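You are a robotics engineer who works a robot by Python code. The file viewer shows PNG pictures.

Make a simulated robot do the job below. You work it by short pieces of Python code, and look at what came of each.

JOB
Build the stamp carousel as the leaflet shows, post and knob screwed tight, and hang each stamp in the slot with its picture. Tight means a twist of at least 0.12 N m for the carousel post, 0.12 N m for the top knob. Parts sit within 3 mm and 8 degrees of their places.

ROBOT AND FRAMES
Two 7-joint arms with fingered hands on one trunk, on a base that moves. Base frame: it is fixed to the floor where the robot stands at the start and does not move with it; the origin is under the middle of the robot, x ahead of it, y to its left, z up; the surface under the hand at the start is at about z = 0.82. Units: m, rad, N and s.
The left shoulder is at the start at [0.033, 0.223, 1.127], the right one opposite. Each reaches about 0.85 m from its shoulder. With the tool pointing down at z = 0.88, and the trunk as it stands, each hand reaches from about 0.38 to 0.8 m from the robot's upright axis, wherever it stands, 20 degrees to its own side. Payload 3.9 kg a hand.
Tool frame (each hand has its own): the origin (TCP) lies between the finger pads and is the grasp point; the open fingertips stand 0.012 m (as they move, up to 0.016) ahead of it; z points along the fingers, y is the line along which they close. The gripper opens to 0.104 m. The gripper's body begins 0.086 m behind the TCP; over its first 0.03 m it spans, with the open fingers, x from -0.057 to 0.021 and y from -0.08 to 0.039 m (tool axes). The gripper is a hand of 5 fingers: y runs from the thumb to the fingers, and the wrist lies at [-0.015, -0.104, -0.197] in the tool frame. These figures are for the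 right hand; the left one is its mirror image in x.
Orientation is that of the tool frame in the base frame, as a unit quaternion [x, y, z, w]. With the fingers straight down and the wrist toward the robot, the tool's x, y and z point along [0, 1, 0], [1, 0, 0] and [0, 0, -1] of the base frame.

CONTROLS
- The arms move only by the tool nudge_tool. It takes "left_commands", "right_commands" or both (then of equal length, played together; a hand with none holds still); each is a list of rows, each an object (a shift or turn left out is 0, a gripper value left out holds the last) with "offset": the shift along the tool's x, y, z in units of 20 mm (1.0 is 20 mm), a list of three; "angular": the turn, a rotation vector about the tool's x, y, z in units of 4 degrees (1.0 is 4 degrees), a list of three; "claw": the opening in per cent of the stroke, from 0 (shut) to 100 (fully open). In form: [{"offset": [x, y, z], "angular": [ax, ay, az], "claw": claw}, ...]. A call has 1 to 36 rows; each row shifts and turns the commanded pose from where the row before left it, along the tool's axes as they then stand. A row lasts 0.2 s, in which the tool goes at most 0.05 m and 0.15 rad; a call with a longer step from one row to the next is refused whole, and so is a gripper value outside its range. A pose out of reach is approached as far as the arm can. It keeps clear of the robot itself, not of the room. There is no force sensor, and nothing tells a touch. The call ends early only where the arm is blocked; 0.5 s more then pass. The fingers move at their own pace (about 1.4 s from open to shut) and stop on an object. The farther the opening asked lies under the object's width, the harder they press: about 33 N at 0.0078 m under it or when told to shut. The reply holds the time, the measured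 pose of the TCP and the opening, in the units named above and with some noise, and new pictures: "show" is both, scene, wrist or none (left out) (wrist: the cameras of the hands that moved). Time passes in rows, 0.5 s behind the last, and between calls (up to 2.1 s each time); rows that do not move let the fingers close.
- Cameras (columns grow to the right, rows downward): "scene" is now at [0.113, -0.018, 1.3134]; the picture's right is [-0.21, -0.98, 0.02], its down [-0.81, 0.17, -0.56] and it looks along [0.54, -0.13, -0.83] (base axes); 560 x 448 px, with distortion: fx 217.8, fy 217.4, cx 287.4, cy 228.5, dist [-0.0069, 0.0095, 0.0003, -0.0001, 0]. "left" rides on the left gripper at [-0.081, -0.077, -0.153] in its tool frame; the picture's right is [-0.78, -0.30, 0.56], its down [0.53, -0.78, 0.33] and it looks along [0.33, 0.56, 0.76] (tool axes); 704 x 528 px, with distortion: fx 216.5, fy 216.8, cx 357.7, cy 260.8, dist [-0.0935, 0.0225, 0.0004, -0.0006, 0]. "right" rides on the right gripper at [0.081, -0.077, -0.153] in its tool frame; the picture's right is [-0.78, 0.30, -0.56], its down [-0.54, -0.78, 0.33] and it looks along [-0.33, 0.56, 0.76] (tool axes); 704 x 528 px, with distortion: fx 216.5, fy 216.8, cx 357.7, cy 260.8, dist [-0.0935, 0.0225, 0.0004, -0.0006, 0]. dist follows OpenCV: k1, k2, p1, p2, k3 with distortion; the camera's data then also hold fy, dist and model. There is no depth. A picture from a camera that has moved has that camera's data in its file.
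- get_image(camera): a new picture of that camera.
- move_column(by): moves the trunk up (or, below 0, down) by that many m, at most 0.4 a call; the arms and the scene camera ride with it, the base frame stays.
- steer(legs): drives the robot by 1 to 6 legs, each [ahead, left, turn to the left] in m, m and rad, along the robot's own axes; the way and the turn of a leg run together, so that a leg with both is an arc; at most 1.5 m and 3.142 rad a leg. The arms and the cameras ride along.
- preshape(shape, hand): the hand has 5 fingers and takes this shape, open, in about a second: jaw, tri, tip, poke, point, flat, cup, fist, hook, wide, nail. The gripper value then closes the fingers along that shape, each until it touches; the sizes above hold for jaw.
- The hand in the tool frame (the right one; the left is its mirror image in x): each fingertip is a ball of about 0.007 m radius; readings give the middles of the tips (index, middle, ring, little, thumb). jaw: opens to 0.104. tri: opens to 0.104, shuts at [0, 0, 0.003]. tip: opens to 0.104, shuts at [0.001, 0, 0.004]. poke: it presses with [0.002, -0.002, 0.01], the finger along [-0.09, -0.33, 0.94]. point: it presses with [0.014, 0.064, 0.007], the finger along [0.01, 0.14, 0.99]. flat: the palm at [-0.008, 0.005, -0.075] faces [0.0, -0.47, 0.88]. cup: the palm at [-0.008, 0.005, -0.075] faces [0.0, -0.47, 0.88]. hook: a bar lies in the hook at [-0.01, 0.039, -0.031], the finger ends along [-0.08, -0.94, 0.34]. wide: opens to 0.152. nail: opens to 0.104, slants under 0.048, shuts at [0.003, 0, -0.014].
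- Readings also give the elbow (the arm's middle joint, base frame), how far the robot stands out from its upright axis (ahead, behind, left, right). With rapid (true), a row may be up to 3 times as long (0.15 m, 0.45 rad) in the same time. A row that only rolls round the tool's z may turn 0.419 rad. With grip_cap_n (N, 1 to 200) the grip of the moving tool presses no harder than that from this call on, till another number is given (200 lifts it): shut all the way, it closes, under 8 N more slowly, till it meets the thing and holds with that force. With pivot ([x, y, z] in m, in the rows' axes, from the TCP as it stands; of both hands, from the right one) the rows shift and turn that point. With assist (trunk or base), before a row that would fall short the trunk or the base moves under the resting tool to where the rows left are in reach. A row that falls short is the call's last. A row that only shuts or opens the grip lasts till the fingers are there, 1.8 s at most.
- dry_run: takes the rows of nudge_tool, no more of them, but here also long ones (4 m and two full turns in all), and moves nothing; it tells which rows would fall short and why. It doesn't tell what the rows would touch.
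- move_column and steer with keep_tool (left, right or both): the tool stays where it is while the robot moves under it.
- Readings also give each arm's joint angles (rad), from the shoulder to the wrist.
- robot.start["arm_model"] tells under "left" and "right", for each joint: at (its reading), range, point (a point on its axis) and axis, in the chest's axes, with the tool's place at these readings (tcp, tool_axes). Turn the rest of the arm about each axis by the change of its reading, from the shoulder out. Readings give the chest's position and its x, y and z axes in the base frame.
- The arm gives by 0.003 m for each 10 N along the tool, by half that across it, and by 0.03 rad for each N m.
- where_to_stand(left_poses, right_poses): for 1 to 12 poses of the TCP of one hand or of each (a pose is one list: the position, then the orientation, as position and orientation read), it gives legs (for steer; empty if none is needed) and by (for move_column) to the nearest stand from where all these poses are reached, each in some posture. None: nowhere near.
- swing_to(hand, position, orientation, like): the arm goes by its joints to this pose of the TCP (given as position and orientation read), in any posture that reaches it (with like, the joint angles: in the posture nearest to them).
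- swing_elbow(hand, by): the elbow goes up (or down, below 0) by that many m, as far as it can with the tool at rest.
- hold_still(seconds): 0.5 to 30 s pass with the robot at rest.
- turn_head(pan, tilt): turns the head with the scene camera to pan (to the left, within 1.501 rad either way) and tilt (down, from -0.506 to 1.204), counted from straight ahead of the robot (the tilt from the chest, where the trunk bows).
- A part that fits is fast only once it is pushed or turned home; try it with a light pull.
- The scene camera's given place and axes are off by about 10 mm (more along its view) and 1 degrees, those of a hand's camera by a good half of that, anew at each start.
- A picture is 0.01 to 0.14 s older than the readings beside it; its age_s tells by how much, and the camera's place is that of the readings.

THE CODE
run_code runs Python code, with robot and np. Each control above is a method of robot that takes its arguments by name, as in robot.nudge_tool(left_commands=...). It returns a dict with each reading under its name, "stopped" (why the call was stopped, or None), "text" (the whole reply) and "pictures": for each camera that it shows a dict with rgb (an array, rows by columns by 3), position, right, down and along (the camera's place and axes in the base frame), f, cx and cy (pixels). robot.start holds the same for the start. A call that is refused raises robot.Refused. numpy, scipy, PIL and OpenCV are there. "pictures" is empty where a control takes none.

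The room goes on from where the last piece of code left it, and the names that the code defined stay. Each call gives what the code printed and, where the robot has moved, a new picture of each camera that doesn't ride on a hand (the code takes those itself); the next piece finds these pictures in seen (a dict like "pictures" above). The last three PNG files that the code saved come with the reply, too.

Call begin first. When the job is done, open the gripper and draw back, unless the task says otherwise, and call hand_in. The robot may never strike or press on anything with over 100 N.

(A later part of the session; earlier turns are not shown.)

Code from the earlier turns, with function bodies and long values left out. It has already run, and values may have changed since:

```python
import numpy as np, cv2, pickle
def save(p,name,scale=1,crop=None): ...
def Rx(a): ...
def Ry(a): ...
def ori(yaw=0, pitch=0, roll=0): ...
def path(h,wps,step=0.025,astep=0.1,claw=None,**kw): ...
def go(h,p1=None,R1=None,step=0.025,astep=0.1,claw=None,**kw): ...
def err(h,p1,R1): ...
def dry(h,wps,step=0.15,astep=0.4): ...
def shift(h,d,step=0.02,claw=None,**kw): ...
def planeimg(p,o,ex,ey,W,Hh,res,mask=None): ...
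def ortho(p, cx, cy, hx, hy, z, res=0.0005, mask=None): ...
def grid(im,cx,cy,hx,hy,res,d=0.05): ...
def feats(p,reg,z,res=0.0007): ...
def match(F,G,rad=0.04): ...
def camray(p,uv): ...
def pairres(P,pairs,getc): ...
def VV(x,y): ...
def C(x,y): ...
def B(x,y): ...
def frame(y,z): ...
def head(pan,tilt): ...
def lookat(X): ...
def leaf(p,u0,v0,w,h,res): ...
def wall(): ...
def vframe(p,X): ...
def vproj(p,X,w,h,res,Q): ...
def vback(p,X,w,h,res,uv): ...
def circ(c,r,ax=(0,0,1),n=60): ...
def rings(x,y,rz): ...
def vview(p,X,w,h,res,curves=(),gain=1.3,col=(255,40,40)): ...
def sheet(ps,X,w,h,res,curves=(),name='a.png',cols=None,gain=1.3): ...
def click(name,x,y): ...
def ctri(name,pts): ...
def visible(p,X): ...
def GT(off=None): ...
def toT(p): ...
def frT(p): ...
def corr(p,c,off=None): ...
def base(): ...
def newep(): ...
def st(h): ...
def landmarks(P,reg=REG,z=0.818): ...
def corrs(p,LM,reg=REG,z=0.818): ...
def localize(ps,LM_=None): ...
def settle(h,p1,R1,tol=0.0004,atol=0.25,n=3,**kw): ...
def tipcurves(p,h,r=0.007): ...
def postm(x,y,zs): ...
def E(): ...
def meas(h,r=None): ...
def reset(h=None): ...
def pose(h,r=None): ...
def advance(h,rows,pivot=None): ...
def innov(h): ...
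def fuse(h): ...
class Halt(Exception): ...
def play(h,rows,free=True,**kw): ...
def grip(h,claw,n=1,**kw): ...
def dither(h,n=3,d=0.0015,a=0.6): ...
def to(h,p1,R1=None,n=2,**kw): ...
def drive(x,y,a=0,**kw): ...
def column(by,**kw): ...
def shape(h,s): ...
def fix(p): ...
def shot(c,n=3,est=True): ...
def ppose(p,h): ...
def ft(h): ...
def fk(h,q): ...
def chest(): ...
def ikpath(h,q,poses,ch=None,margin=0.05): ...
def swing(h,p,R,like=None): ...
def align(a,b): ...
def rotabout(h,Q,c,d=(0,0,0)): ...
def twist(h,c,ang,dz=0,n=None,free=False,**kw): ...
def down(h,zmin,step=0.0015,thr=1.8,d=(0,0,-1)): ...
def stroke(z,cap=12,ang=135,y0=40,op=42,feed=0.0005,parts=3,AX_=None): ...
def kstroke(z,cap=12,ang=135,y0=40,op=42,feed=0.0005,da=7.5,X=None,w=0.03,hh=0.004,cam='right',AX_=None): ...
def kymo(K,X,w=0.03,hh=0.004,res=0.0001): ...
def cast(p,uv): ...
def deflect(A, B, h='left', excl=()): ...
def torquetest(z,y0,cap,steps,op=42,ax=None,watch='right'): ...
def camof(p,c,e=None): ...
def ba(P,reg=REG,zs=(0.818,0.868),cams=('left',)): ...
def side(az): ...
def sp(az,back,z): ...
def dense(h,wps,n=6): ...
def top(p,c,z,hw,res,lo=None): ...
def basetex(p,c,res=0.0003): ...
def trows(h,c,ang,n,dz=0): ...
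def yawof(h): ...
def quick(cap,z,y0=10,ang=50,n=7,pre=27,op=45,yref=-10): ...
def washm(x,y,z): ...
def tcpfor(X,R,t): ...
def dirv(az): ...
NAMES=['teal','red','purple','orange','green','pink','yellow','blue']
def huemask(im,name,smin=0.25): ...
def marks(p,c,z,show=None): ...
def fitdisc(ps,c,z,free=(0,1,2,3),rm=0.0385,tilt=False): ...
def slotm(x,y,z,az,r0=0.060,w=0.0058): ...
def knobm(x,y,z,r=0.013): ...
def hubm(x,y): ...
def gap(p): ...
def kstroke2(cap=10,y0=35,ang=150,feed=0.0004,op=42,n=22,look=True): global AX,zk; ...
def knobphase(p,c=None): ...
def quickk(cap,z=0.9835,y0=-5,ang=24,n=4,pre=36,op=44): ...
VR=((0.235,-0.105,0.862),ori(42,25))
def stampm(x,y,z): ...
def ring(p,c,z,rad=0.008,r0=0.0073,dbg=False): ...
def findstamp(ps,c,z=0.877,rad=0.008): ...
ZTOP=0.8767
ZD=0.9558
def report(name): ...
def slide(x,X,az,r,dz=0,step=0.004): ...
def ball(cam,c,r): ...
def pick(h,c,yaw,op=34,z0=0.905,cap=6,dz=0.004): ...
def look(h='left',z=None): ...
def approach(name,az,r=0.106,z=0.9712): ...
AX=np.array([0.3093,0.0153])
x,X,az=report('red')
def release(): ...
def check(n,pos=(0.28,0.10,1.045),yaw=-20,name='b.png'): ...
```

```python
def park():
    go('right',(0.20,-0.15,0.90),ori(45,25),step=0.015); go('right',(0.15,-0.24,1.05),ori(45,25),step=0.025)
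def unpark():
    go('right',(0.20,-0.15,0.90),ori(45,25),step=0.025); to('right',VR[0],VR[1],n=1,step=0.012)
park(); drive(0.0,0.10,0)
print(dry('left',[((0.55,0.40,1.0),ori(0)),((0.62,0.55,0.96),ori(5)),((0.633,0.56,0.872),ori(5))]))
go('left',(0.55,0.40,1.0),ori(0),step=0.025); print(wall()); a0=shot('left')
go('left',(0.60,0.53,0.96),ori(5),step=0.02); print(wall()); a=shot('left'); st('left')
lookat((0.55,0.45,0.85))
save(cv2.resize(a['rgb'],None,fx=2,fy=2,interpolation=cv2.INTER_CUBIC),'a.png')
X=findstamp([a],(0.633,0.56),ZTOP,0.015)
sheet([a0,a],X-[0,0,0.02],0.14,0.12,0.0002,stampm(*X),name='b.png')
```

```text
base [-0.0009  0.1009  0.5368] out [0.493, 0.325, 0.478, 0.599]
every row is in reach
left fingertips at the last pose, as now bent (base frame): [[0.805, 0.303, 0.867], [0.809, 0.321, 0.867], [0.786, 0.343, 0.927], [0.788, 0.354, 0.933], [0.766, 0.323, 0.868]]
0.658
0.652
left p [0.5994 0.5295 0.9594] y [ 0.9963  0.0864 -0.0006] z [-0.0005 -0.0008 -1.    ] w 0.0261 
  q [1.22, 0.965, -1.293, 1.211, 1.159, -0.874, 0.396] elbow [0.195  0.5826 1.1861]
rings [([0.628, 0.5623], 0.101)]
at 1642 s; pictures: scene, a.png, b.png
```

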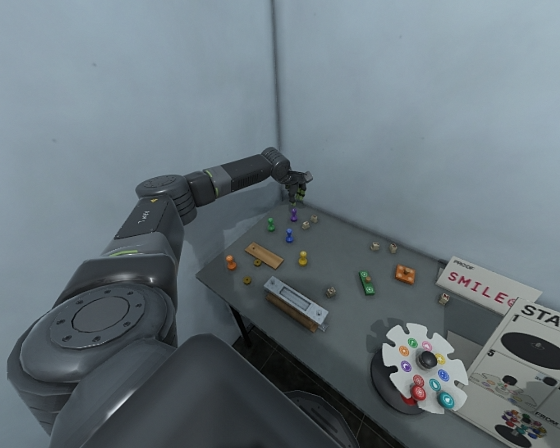

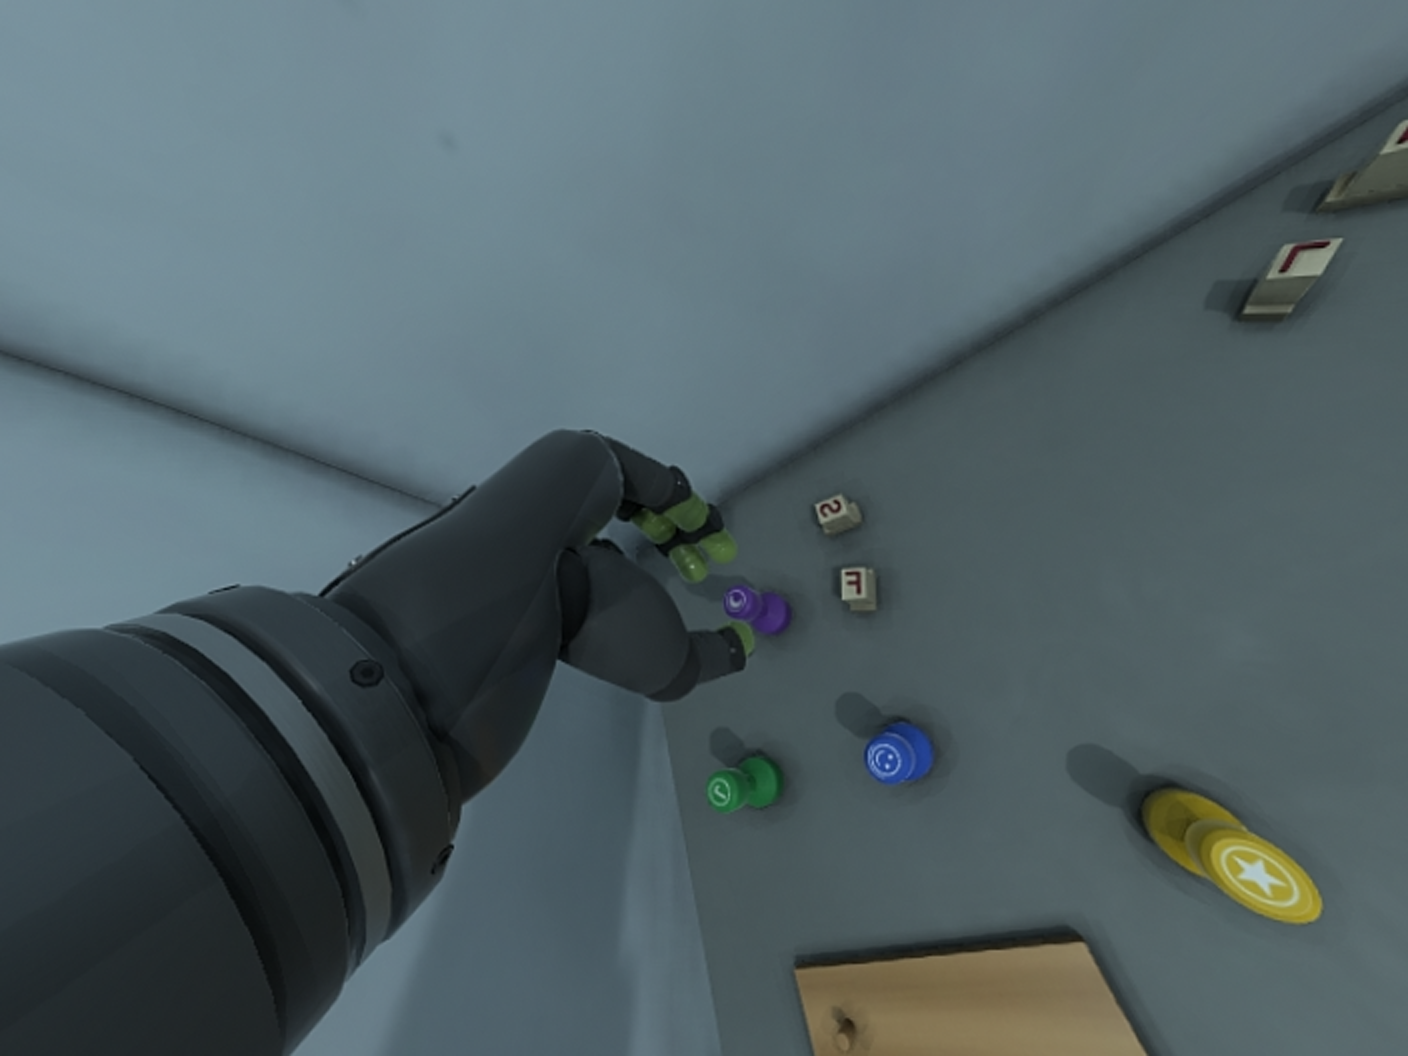

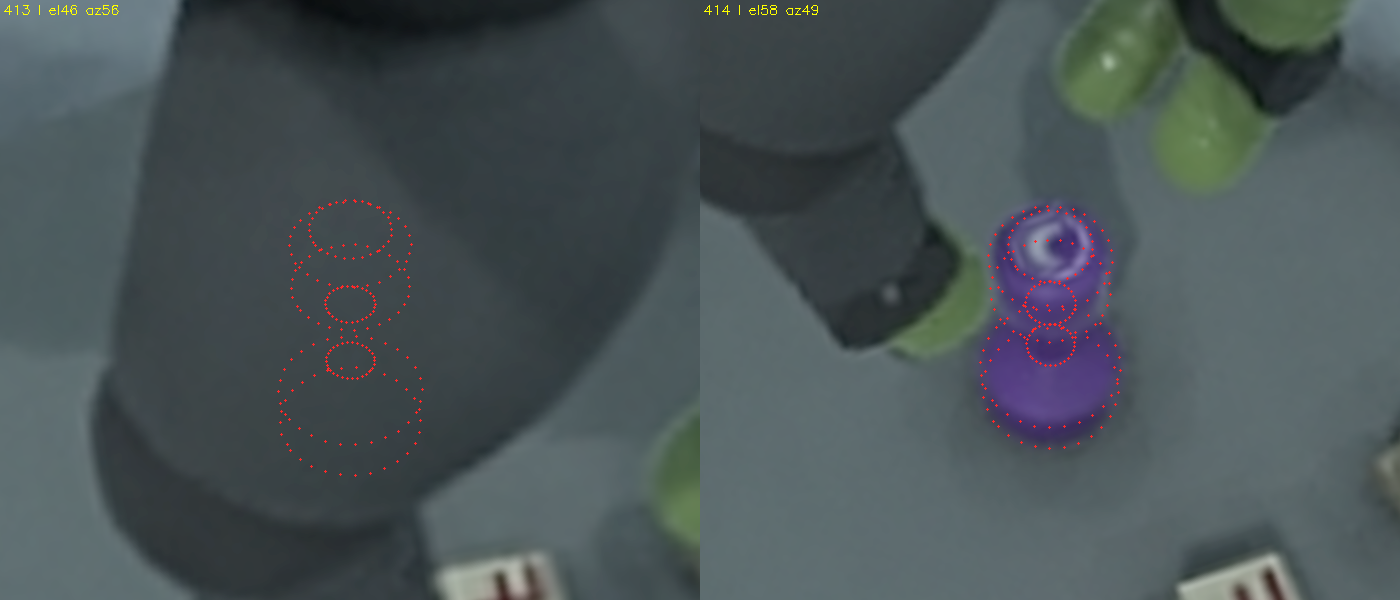

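```python
for n,c in [('green',(0.525,0.597)),('blue',(0.5185,0.507)),('yellow',(0.4595,0.4026))]: print(n,ring(a,np.r_[c,ZTOP],ZTOP,0.008))
pick('left',X,5); print(wall())
```

```text
green (array([0.5242, 0.6047, 0.8767]), 0.11660151928663254)
blue (array([0.5182, 0.5074, 0.8767]), 0.24646618962287903)
yellow (array([0.4573, 0.4023, 0.8767]), 0.19946613907814026)
rings [([0.6286, 0.5612], 0.147)]
rings [([0.6285, 0.5611], 0.128)]
innov (array([-0.2, -0.3,  0.7]), array([-0.  , -0.  , -0.02]))
0.0146 [[-9.2, 13.8, 5.1], [9.1, 14.5, 4.2], [0.0, -17.9, 2.9]] (array([ 0.2, -0.4,  0.7]), array([ 0.1 , -0.06, -0.02]))
0.0137 [[-8.9, 13.6, 4.8], [9.0, 12.6, 4.0], [0.5, -17.7, 3.0]] (array([ 0.4,  0.5, -0.5]), array([ 0.1 , -0.06, -0.02]))
in hand [-0.1 -0.2 -4. ] 0.153
0.623
at 1653 s; pictures: scene, c.png
```

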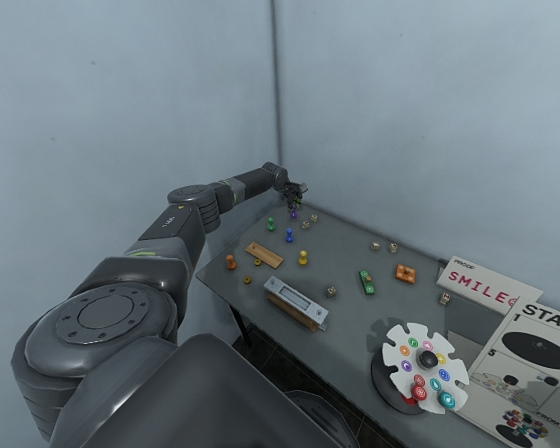

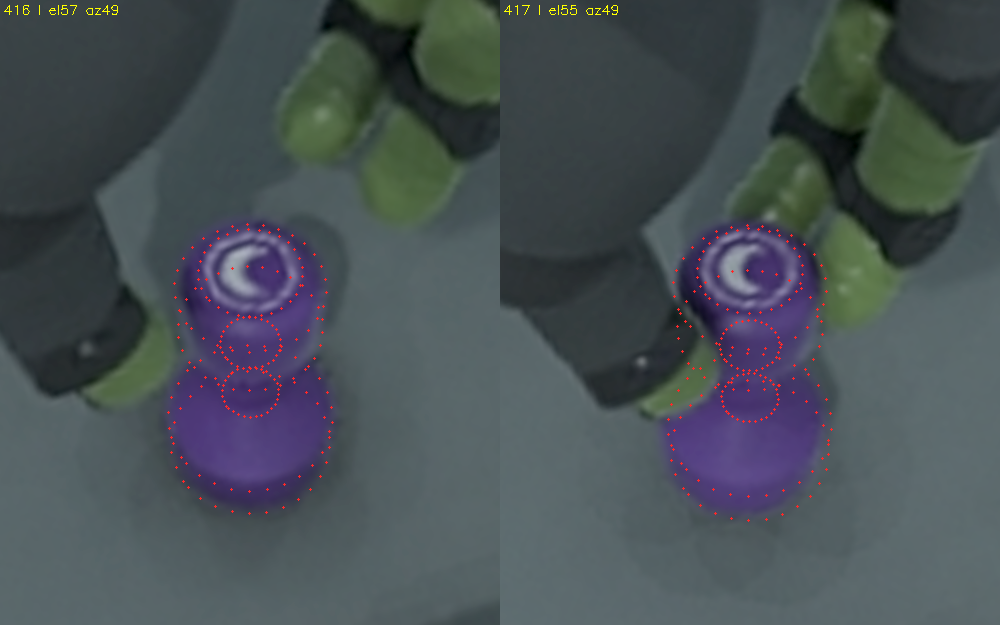

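```python
def deliver(name,az=136):
    p,R=pose('left'); go('left',[p[0]-0.005,p[1]-0.005,0.98],R,step=0.012)
    if abs(base()[0]+0.15)>0.02 or abs(base()[1]-0.036)>0.02: drive(-0.15,0.036,0)
    go('left',(0.26,0.16,1.04),ori(-45),step=0.02); print('wall',wall()); ft('left')
    lookat((0.35,0.1,0.85)); unpark()
    approach(name,az); return report(name)
x,X,az=deliver('purple')
```

```text
base [-0.1518  0.0289  0.193 ] out [0.682, 0.325, 0.539, 0.597]
wall 0.576
0.0138 [[-8.9, 13.6, 4.8], [9.2, 14.2, 3.8], [0.1, -17.2, 2.6]] (array([-0.1, -0.1, -0.2]), array([ 0.06, -0.01,  0.05]))
disc [0.3082 0.0152 0.9558] teal az -133.71 rm 0.0371 tilt [0. 0.] ['tebl'] rms 0.11
ring 0.149 [ 0.7  0.  -4. ]
purple slot az 136.3 radial 105.2 tangential -2.0
0.0143 [[-9.8, 12.5, 4.3], [9.2, 14.2, 3.8], [0.0, -17.3, 3.6]] (array([-0.2,  0.7, -0.1]), array([0.1 , 0.06, 0.22]))
at 1678 s; pictures: scene, a.png
```

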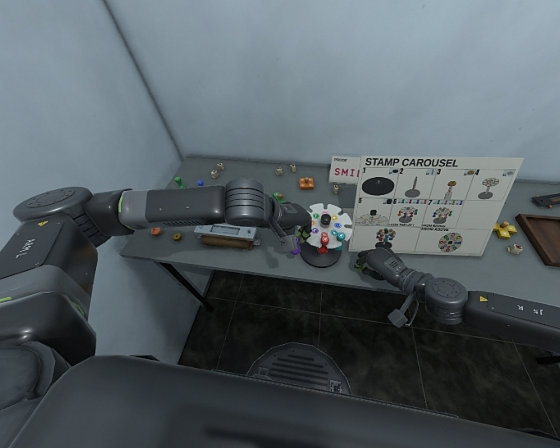

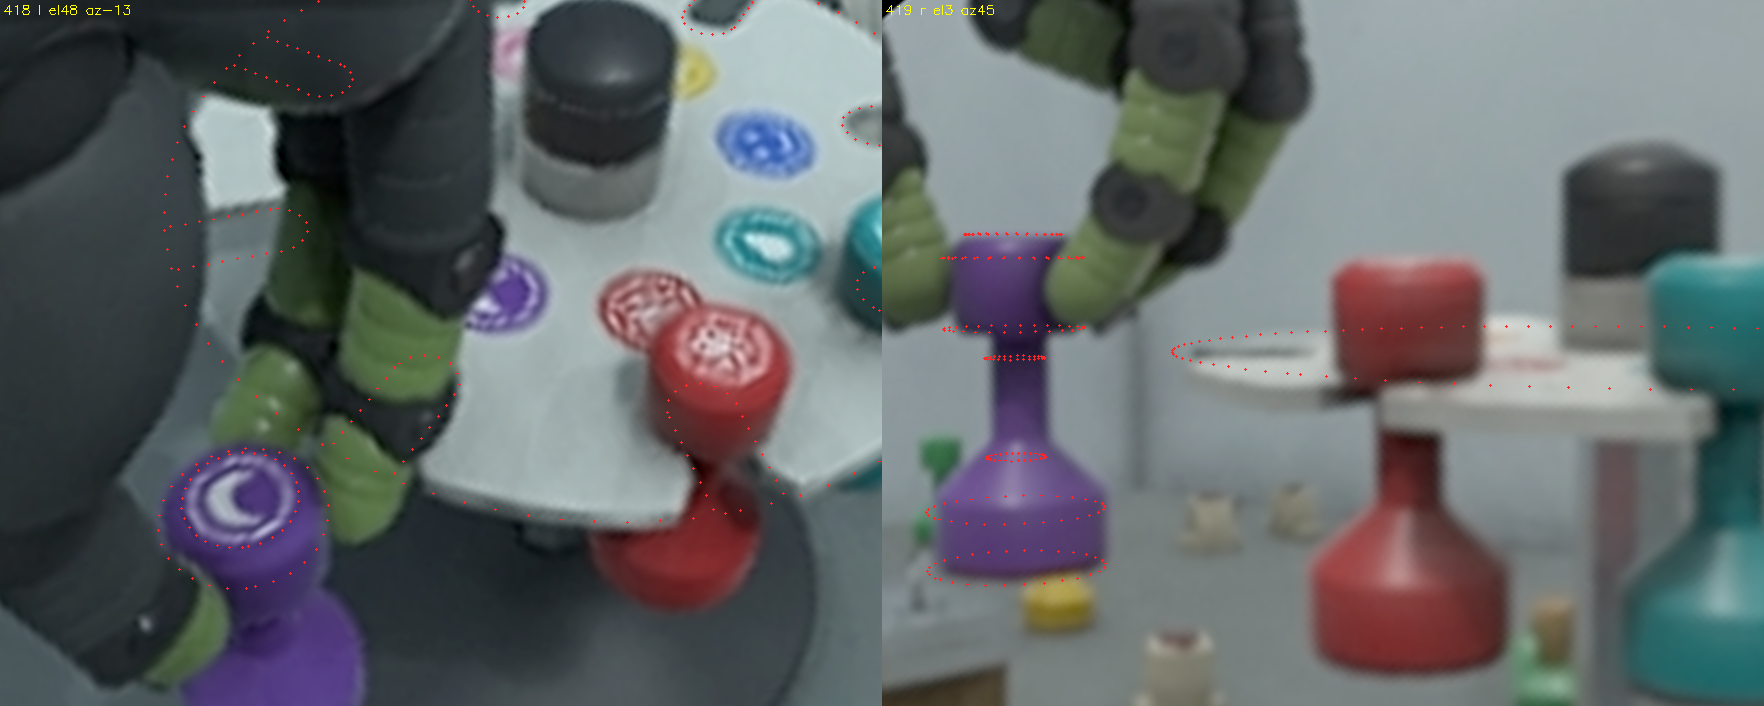

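```python
def insert(name,x,X,az):
    slide(x,X,az,0.090); x,X,az=report(name)
    slide(x,X,az,0.072); x,X,az=report(name)
    slide(x,X,az,0.0605); return report(name)
x,X,az=insert('purple',x,X,az)
```

```text
disc [0.309  0.0156 0.9558] teal az -133.75 rm 0.0371 tilt [0. 0.] ['tebl'] rms 0.08
ring 0.147 [ 0.7  0.1 -4. ]
purple slot az 136.3 radial 90.3 tangential 0.8
0.0143 [[-9.8, 12.5, 4.3], [9.2, 14.2, 3.8], [0.0, -17.3, 3.6]] (array([ 1.1, -1.5, -0.8]), array([0.1 , 0.06, 0.22]))
disc [0.308  0.0155 0.9558] teal az -133.77 rm 0.0371 tilt [0. 0.] ['tebl'] rms 0.08
ring 0.144 [ 0.5  0.  -4. ]
purple slot az 136.2 radial 71.3 tangential -0.6
0.0143 [[-9.8, 12.5, 4.3], [9.2, 14.2, 3.8], [0.0, -17.3, 3.6]] (array([1. , 0. , 0.5]), array([0.1 , 0.06, 0.33]))
disc [0.3086 0.0151 0.9558] teal az -133.58 rm 0.0371 tilt [0. 0.] ['tebl'] rms 0.07
ring 0.145 [ 0.5  0.1 -4. ]
purple slot az 136.4 radial 61.2 tangential -0.0
0.0143 [[-9.8, 12.5, 4.3], [9.2, 14.2, 3.8], [0.0, -17.3, 3.6]] (array([ 0.5, -0.1, -2.3]), array([0.1 , 0.06, 0.22]))
at 1682 s; pictures: scene, a.png
```

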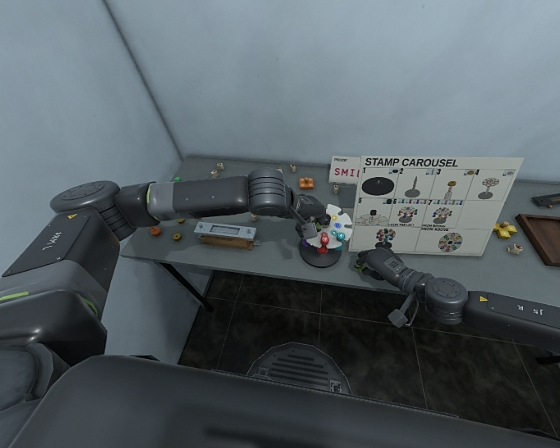

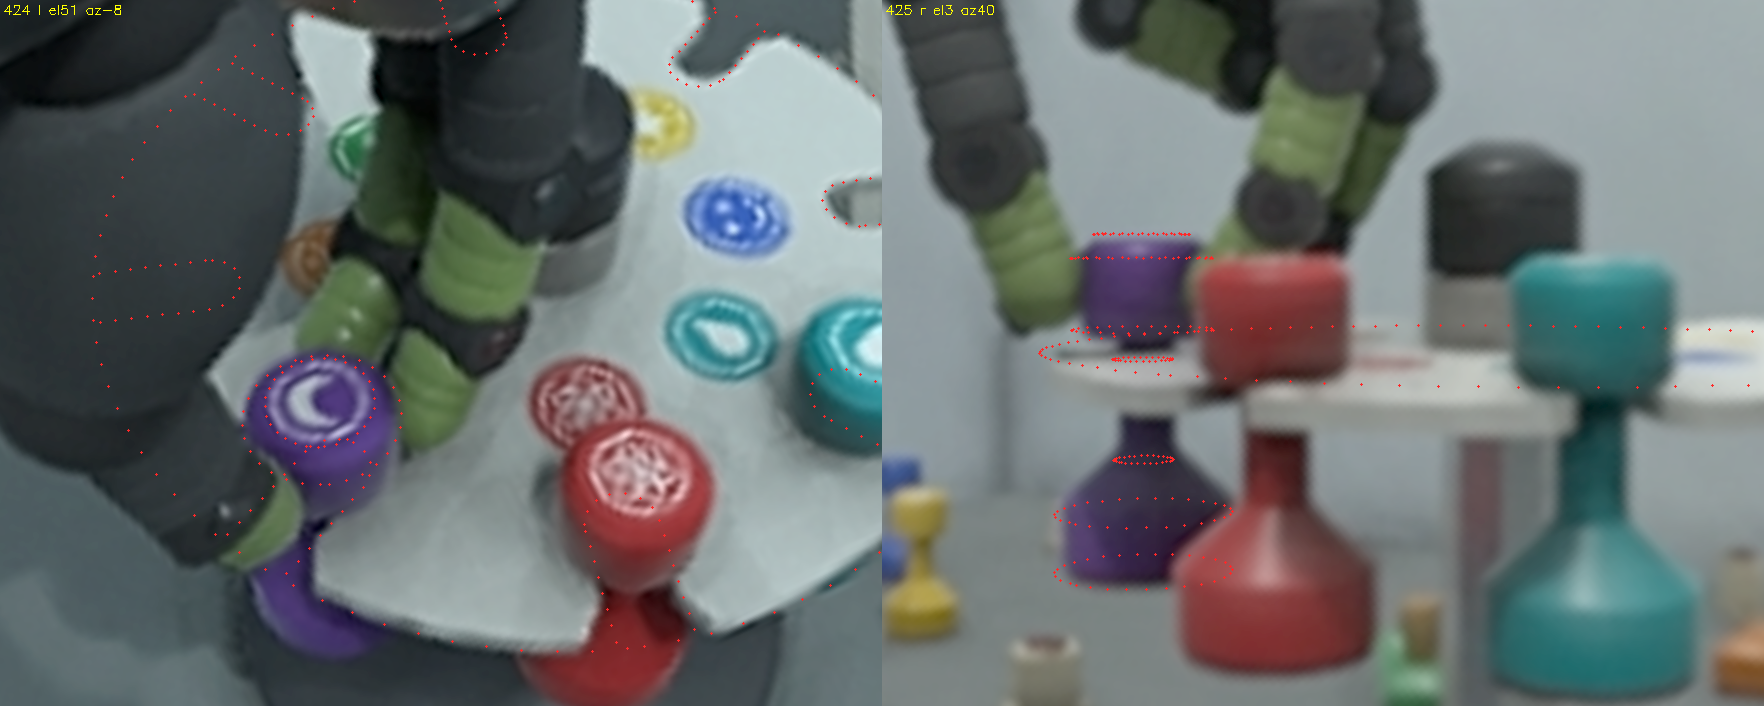

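```python
twist('left',x[:2],44.5); print(innov('left')); x,X,az=report('purple')
```

```text
(array([ 0.4, -0.8,  0.1]), array([ 0.29,  0.22, -0.01]))
disc [0.3088 0.0162 0.9558] teal az -89.01 rm 0.0371 tilt [0. 0.] ['tebl'] rms 0.06
ring 0.095 [ 0.8  0.5 -4. ]
purple slot az 181.0 radial 61.0 tangential 0.7
0.0143 [[-9.8, 12.5, 4.3], [9.2, 14.2, 3.8], [0.0, -17.3, 3.6]] (array([ 0.4, -0.8,  0.1]), array([ 0.29,  0.22, -0.01]))
at 1684 s; pictures: scene, a.png
```

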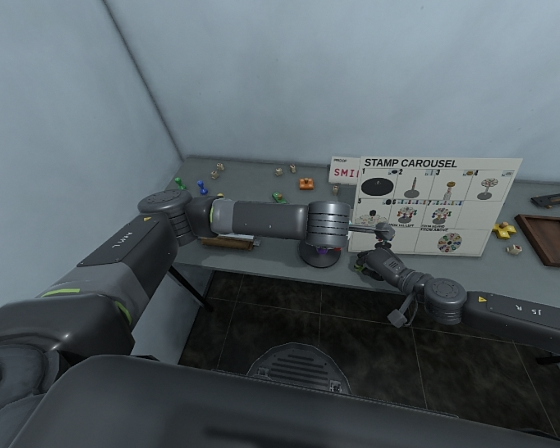

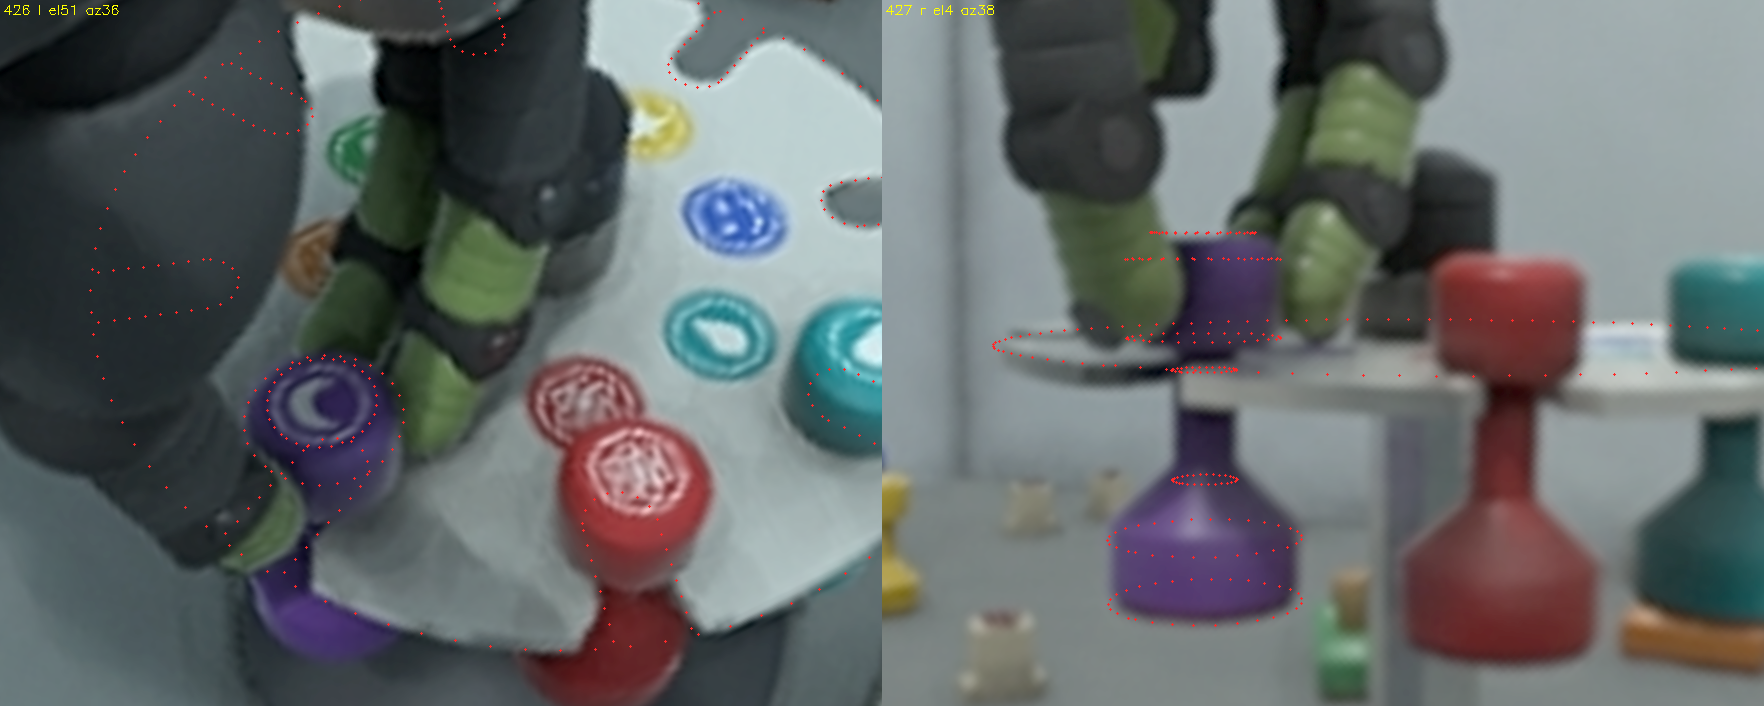

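```python
slide(x,X,az,0.0596,dz=-0.0025); x,X,az=report('purple')
release(); x=check(3)
```

```text
disc [0.3081 0.0162 0.9558] teal az -88.96 rm 0.0371 tilt [0. 0.] ['tebl'] rms 0.07
ring 0.096 [ 0.9  0.5 -4. ]
purple slot az 181.0 radial 58.9 tangential -0.1
0.0143 [[-9.8, 12.5, 4.3], [9.2, 14.2, 3.8], [0.0, -17.3, 3.6]] (array([ 0.9,  1. , -0.2]), array([ 0.29,  0.22, -0.1 ]))
0.0246 [[-9.3, 20.9, 5.0], [9.6, 20.3, 4.6], [-0.7, -22.3, 3.3]] (array([ 0. ,  1.2, -1.2]), array([ 0.25, -0.04, -0.01]))
disc [0.3089 0.0142 0.9558] teal az -90.87 rm 0.0371 tilt [0. 0.] ['tereorgrpibl'] rms 0.18
teal az 269.1 radial 60.7 tang -1.7 score 0.08
red az 224.1 radial 61.2 tang -0.2 score 0.13
purple az 179.1 radial 60.7 tang 0.3 score 0.18
at 1691 s; pictures: scene, a.png, b.png
```

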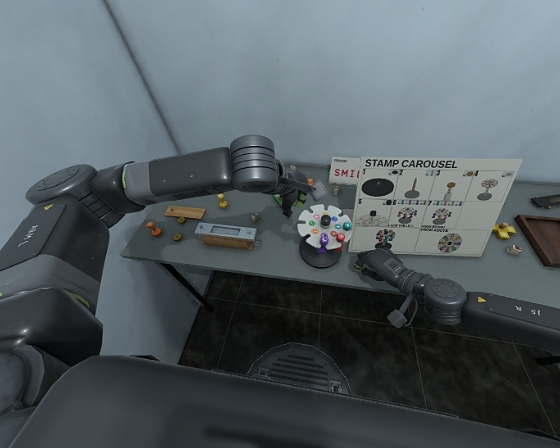

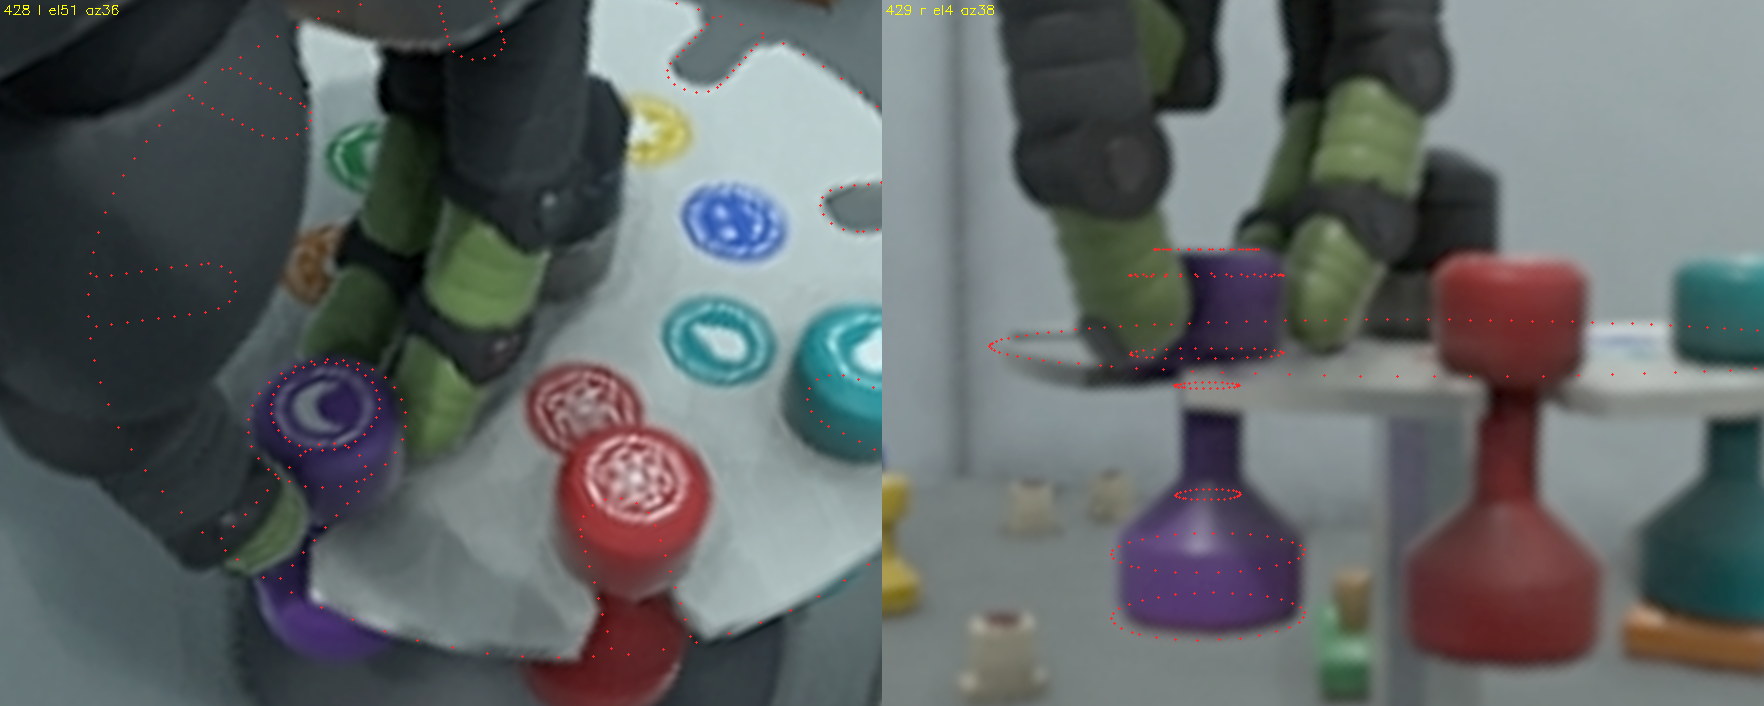

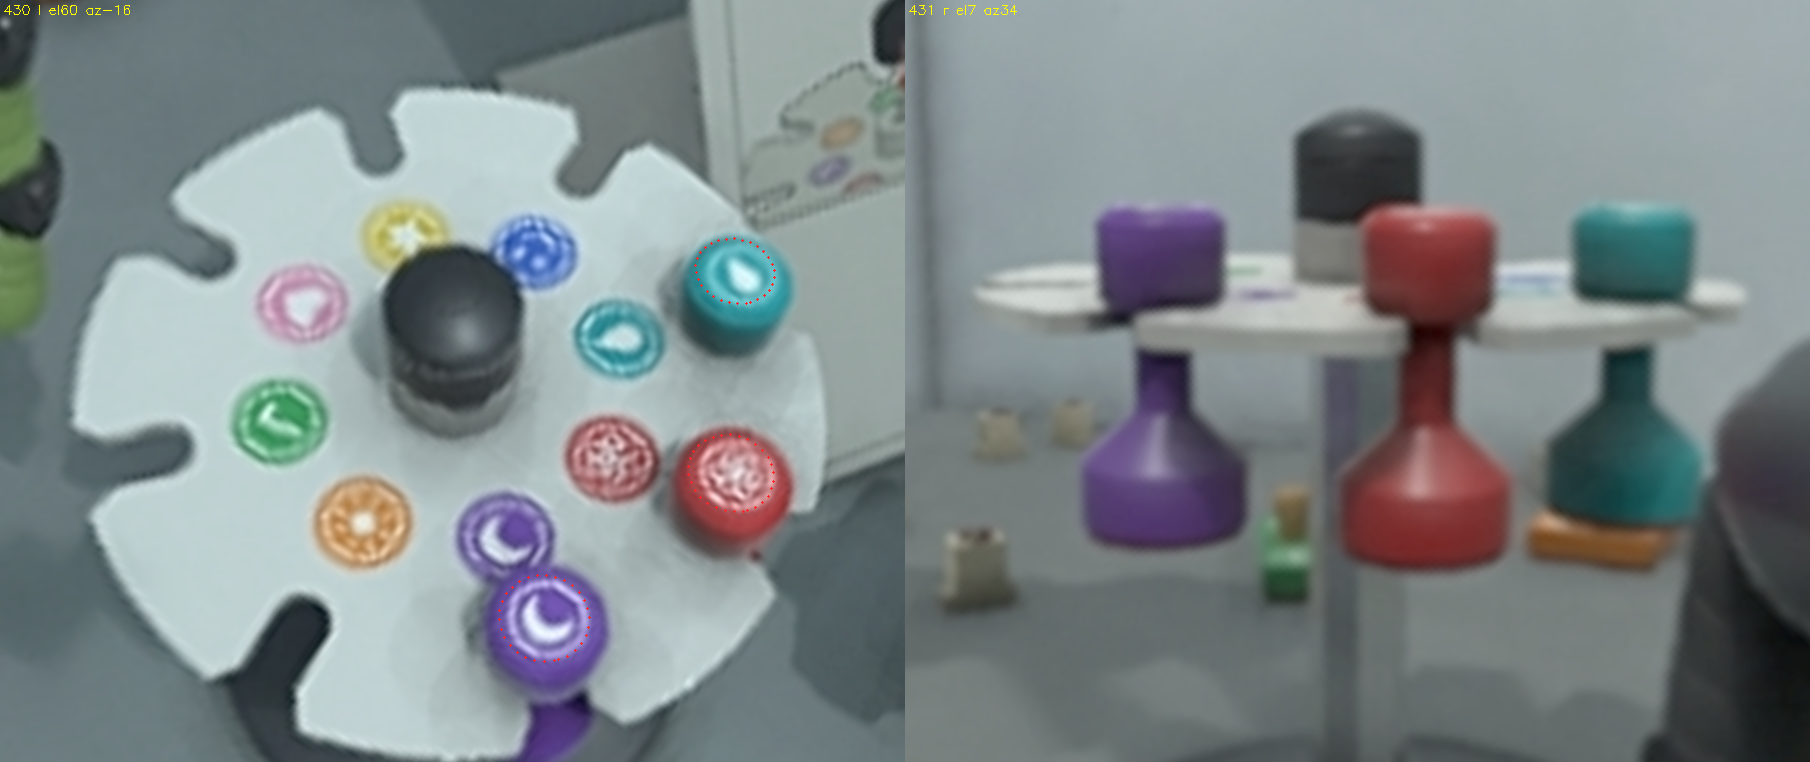

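```python
O=np.array([0.2956,0.595])
print(dry('left',[((0.29,0.35,1.0),ori(5)),((0.29,0.52,0.97),ori(25)),(np.r_[O,0.93],ori(28)),(np.r_[O,0.872],ori(28))]))
go('left',(0.29,0.35,1.0),ori(5),step=0.025,claw=34); print(wall())
go('left',(0.29,0.50,0.97),ori(25),step=0.02); print(wall()); st('left')
go('left',(0.29,0.57,0.94),ori(28),step=0.015); print(wall()); st('left')
a=shot('left'); X=findstamp([a],O,ZTOP,0.012)
sheet([a],X-[0,0,0.02],0.2,0.14,0.0002,stampm(*X),name='b.png')
```

```text
every row is in reach
left fingertips at the last pose, as now bent (base frame): [[0.499, 0.457, 0.866], [0.497, 0.475, 0.867], [0.467, 0.487, 0.926], [0.464, 0.497, 0.932], [0.456, 0.46, 0.867]]
0.633
0.641
left p [0.2898 0.5001 0.9699] y [0.9068 0.4217 0.    ] z [-0. -0. -1.] w 0.0354 
  q [1.033, 1.459, -1.239, 1.902, 0.874, -1.025, 1.087] elbow [-0.0881  0.5776  1.2234]
0.636
left p [0.2893 0.5697 0.9398] y [ 0.883   0.4693 -0.0011] z [-0.0005 -0.0014 -1.    ] w 0.0354 
  q [0.967, 1.484, -1.26, 1.707, 0.929, -0.852, 0.993] elbow [-0.0949  0.5791  1.2251]
rings [([0.2955, 0.596], 0.084)]
at 1698 s; pictures: scene, b.png
```

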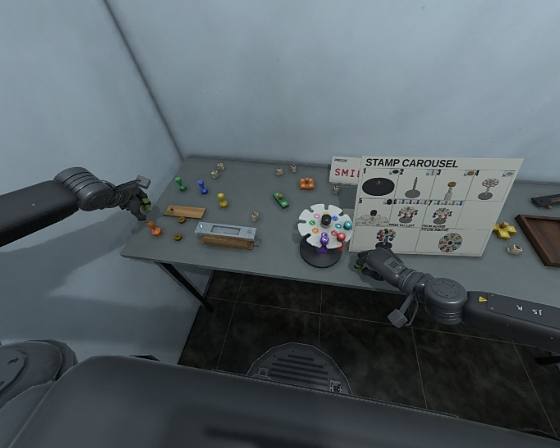

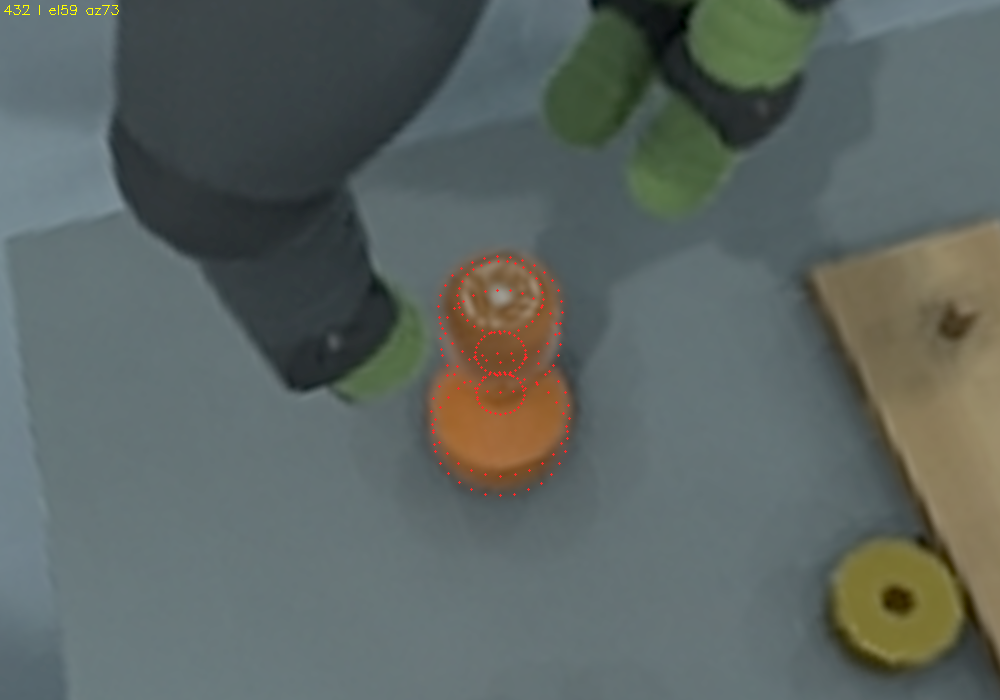

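```python
pick('left',X,28); print(wall())
def deliver(name,az=135,z=0.9718):
    p,R=pose('left'); go('left',[p[0]-0.003,p[1]-0.003,0.99],R,step=0.012)
    if abs(base()[0]+0.15)>0.02 or abs(base()[1]-0.036)>0.02: drive(-0.15,0.036,0)
    go('left',(0.28,0.35,1.02),ori(-10),step=0.02); print('wall',wall())
    go('left',(0.25,0.14,1.04),ori(-45),step=0.02); print('wall',wall()); ft('left')
    if np.linalg.norm(pose('right')[0]-VR[0])>0.02: lookat((0.35,0.1,0.85)); unpark()
    approach(name,az,z=z); return report(name)
x,X,az=deliver('orange',134)
```

```text
rings [([0.2948, 0.5959], 0.082)]
rings [([0.2953, 0.5965], 0.089)]
innov (array([0.6, 0.1, 1.3]), array([-0.07,  0.15,  0.21]))
0.0159 [[-8.6, 13.7, 4.2], [10.1, 14.2, 4.2], [-0.2, -18.0, 3.5]] (array([ 0.7, -0. ,  1.5]), array([-0.07,  0.15,  0.21]))
0.0142 [[-8.6, 13.7, 4.2], [10.1, 14.2, 4.2], [-0.2, -18.0, 3.5]] (array([ 0.5, -0.4,  0.8]), array([-0.06,  0.13,  0.19]))
in hand [-0.8 -1.3 -4. ] 0.153
0.658
wall 0.64
wall 0.568
0.016 [[-8.6, 13.7, 4.2], [9.2, 12.0, 3.3], [0.2, -16.7, 3.0]] (array([-0.1,  0. , -0.4]), array([ 0.02, -0.03, -0.07]))
disc [0.3089 0.0156 0.9558] teal az -90.31 rm 0.0371 tilt [0. 0.] ['tere'] rms 0.09
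ring 0.164 [-0.4  0.1 -4. ]
orange slot az 134.7 radial 105.4 tangential -1.0
0.0156 [[-9.2, 12.6, 5.1], [8.7, 12.9, 3.9], [0.4, -16.9, 3.4]] (array([-0.7,  0.6,  0.9]), array([ 0.29,  0.18, -0.03]))
at 1725 s; pictures: scene, c.png, a.png
```

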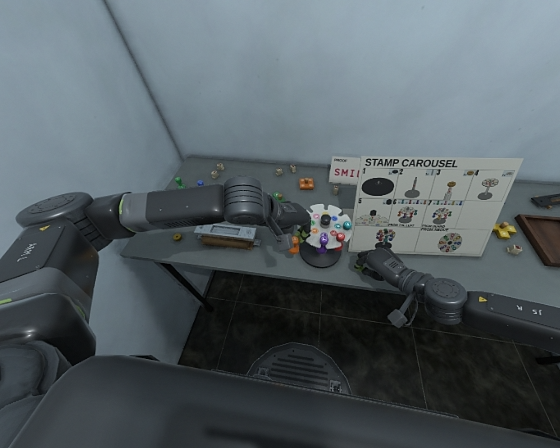

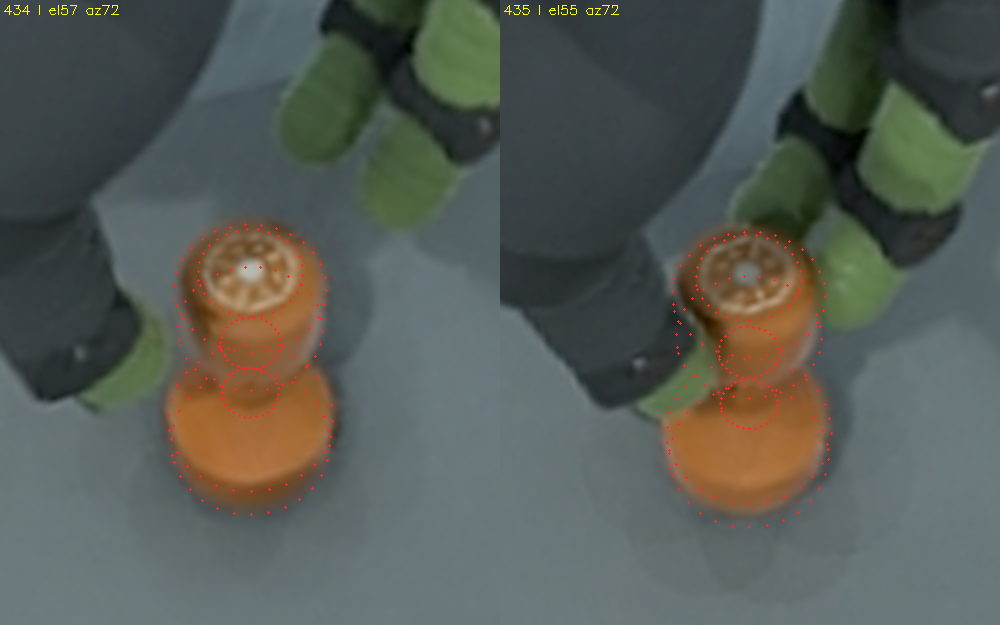

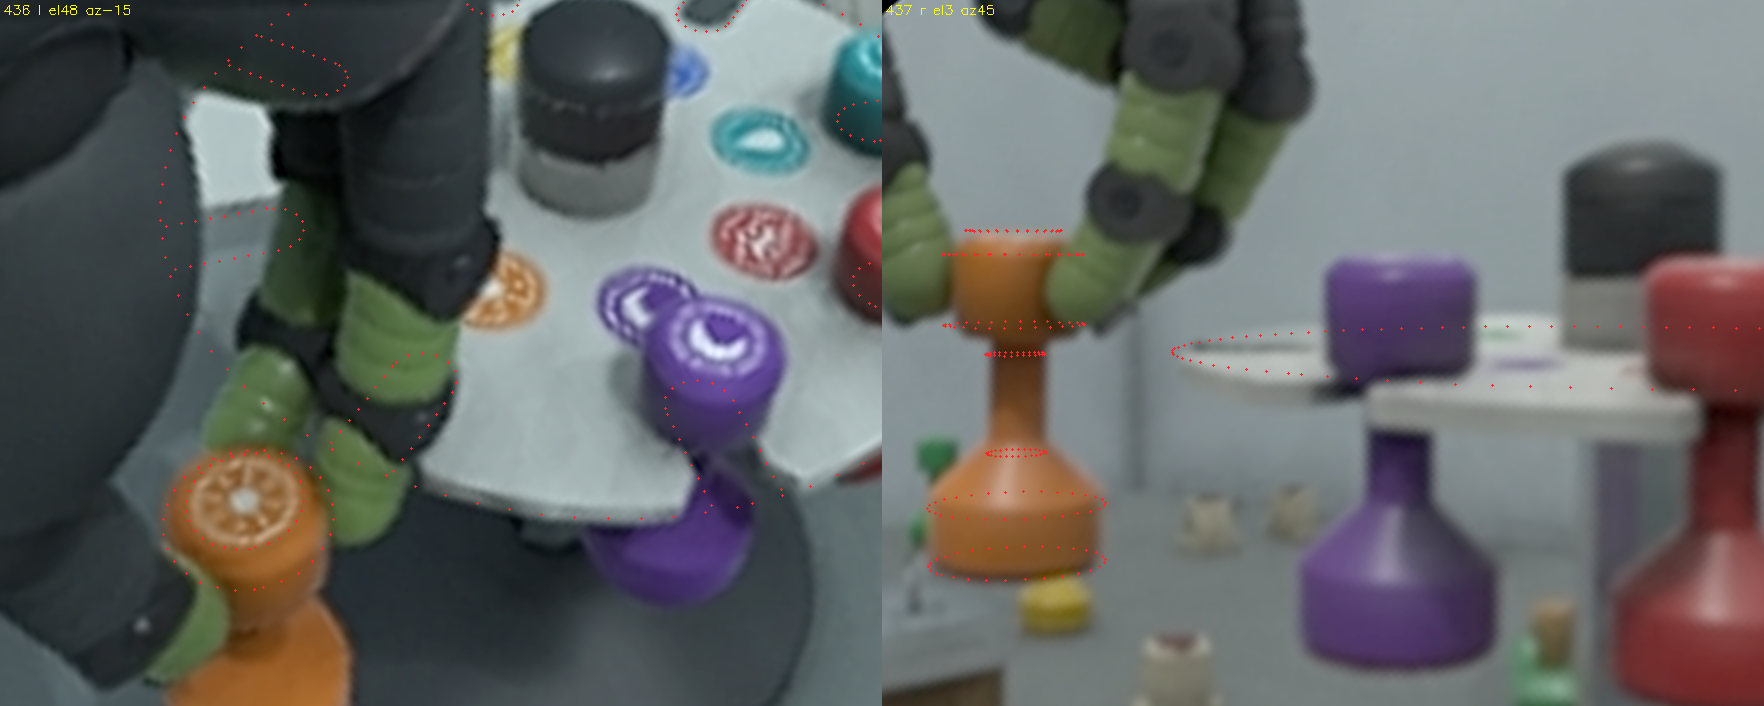

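```python
shift('left',(0,0,0.0015),step=0.004,free=False)
x,X,az=insert('orange',x,X,az)
```

```text
disc [0.3096 0.0148 0.9558] teal az -90.34 rm 0.0371 tilt [0. 0.] ['tere'] rms 0.09
ring 0.17 [-0.4  0.2 -4. ]
orange slot az 134.7 radial 90.9 tangential 0.0
0.0156 [[-9.2, 12.6, 5.1], [8.7, 12.9, 3.9], [0.4, -16.9, 3.4]] (array([0.4, 0.1, 0.9]), array([ 0.29,  0.18, -0.03]))
disc [0.3095 0.0151 0.9558] teal az -90.96 rm 0.0371 tilt [0. 0.] ['tere'] rms 0.11
ring 0.178 [-0.3  0.2 -4. ]
orange slot az 134.0 radial 71.8 tangential 0.8
0.0156 [[-9.2, 12.6, 5.1], [8.0, 14.6, 4.3], [0.4, -17.1, 2.9]] (array([ 1.1,  0.1, -1.5]), array([ 0.29,  0.18, -0.03]))
disc [0.3084 0.0149 0.9558] teal az -92.44 rm 0.0371 tilt [0. 0.] ['tere'] rms 0.08
ring 0.168 [-0.5  0.1 -4. ]
orange slot az 132.6 radial 59.9 tangential 0.8
0.0156 [[-9.2, 12.6, 5.1], [8.0, 14.6, 4.3], [0.4, -17.1, 2.9]] (array([-0. , -0.5, -0.4]), array([ 0.29,  0.18, -0.03]))
at 1729 s; pictures: scene, a.png
```

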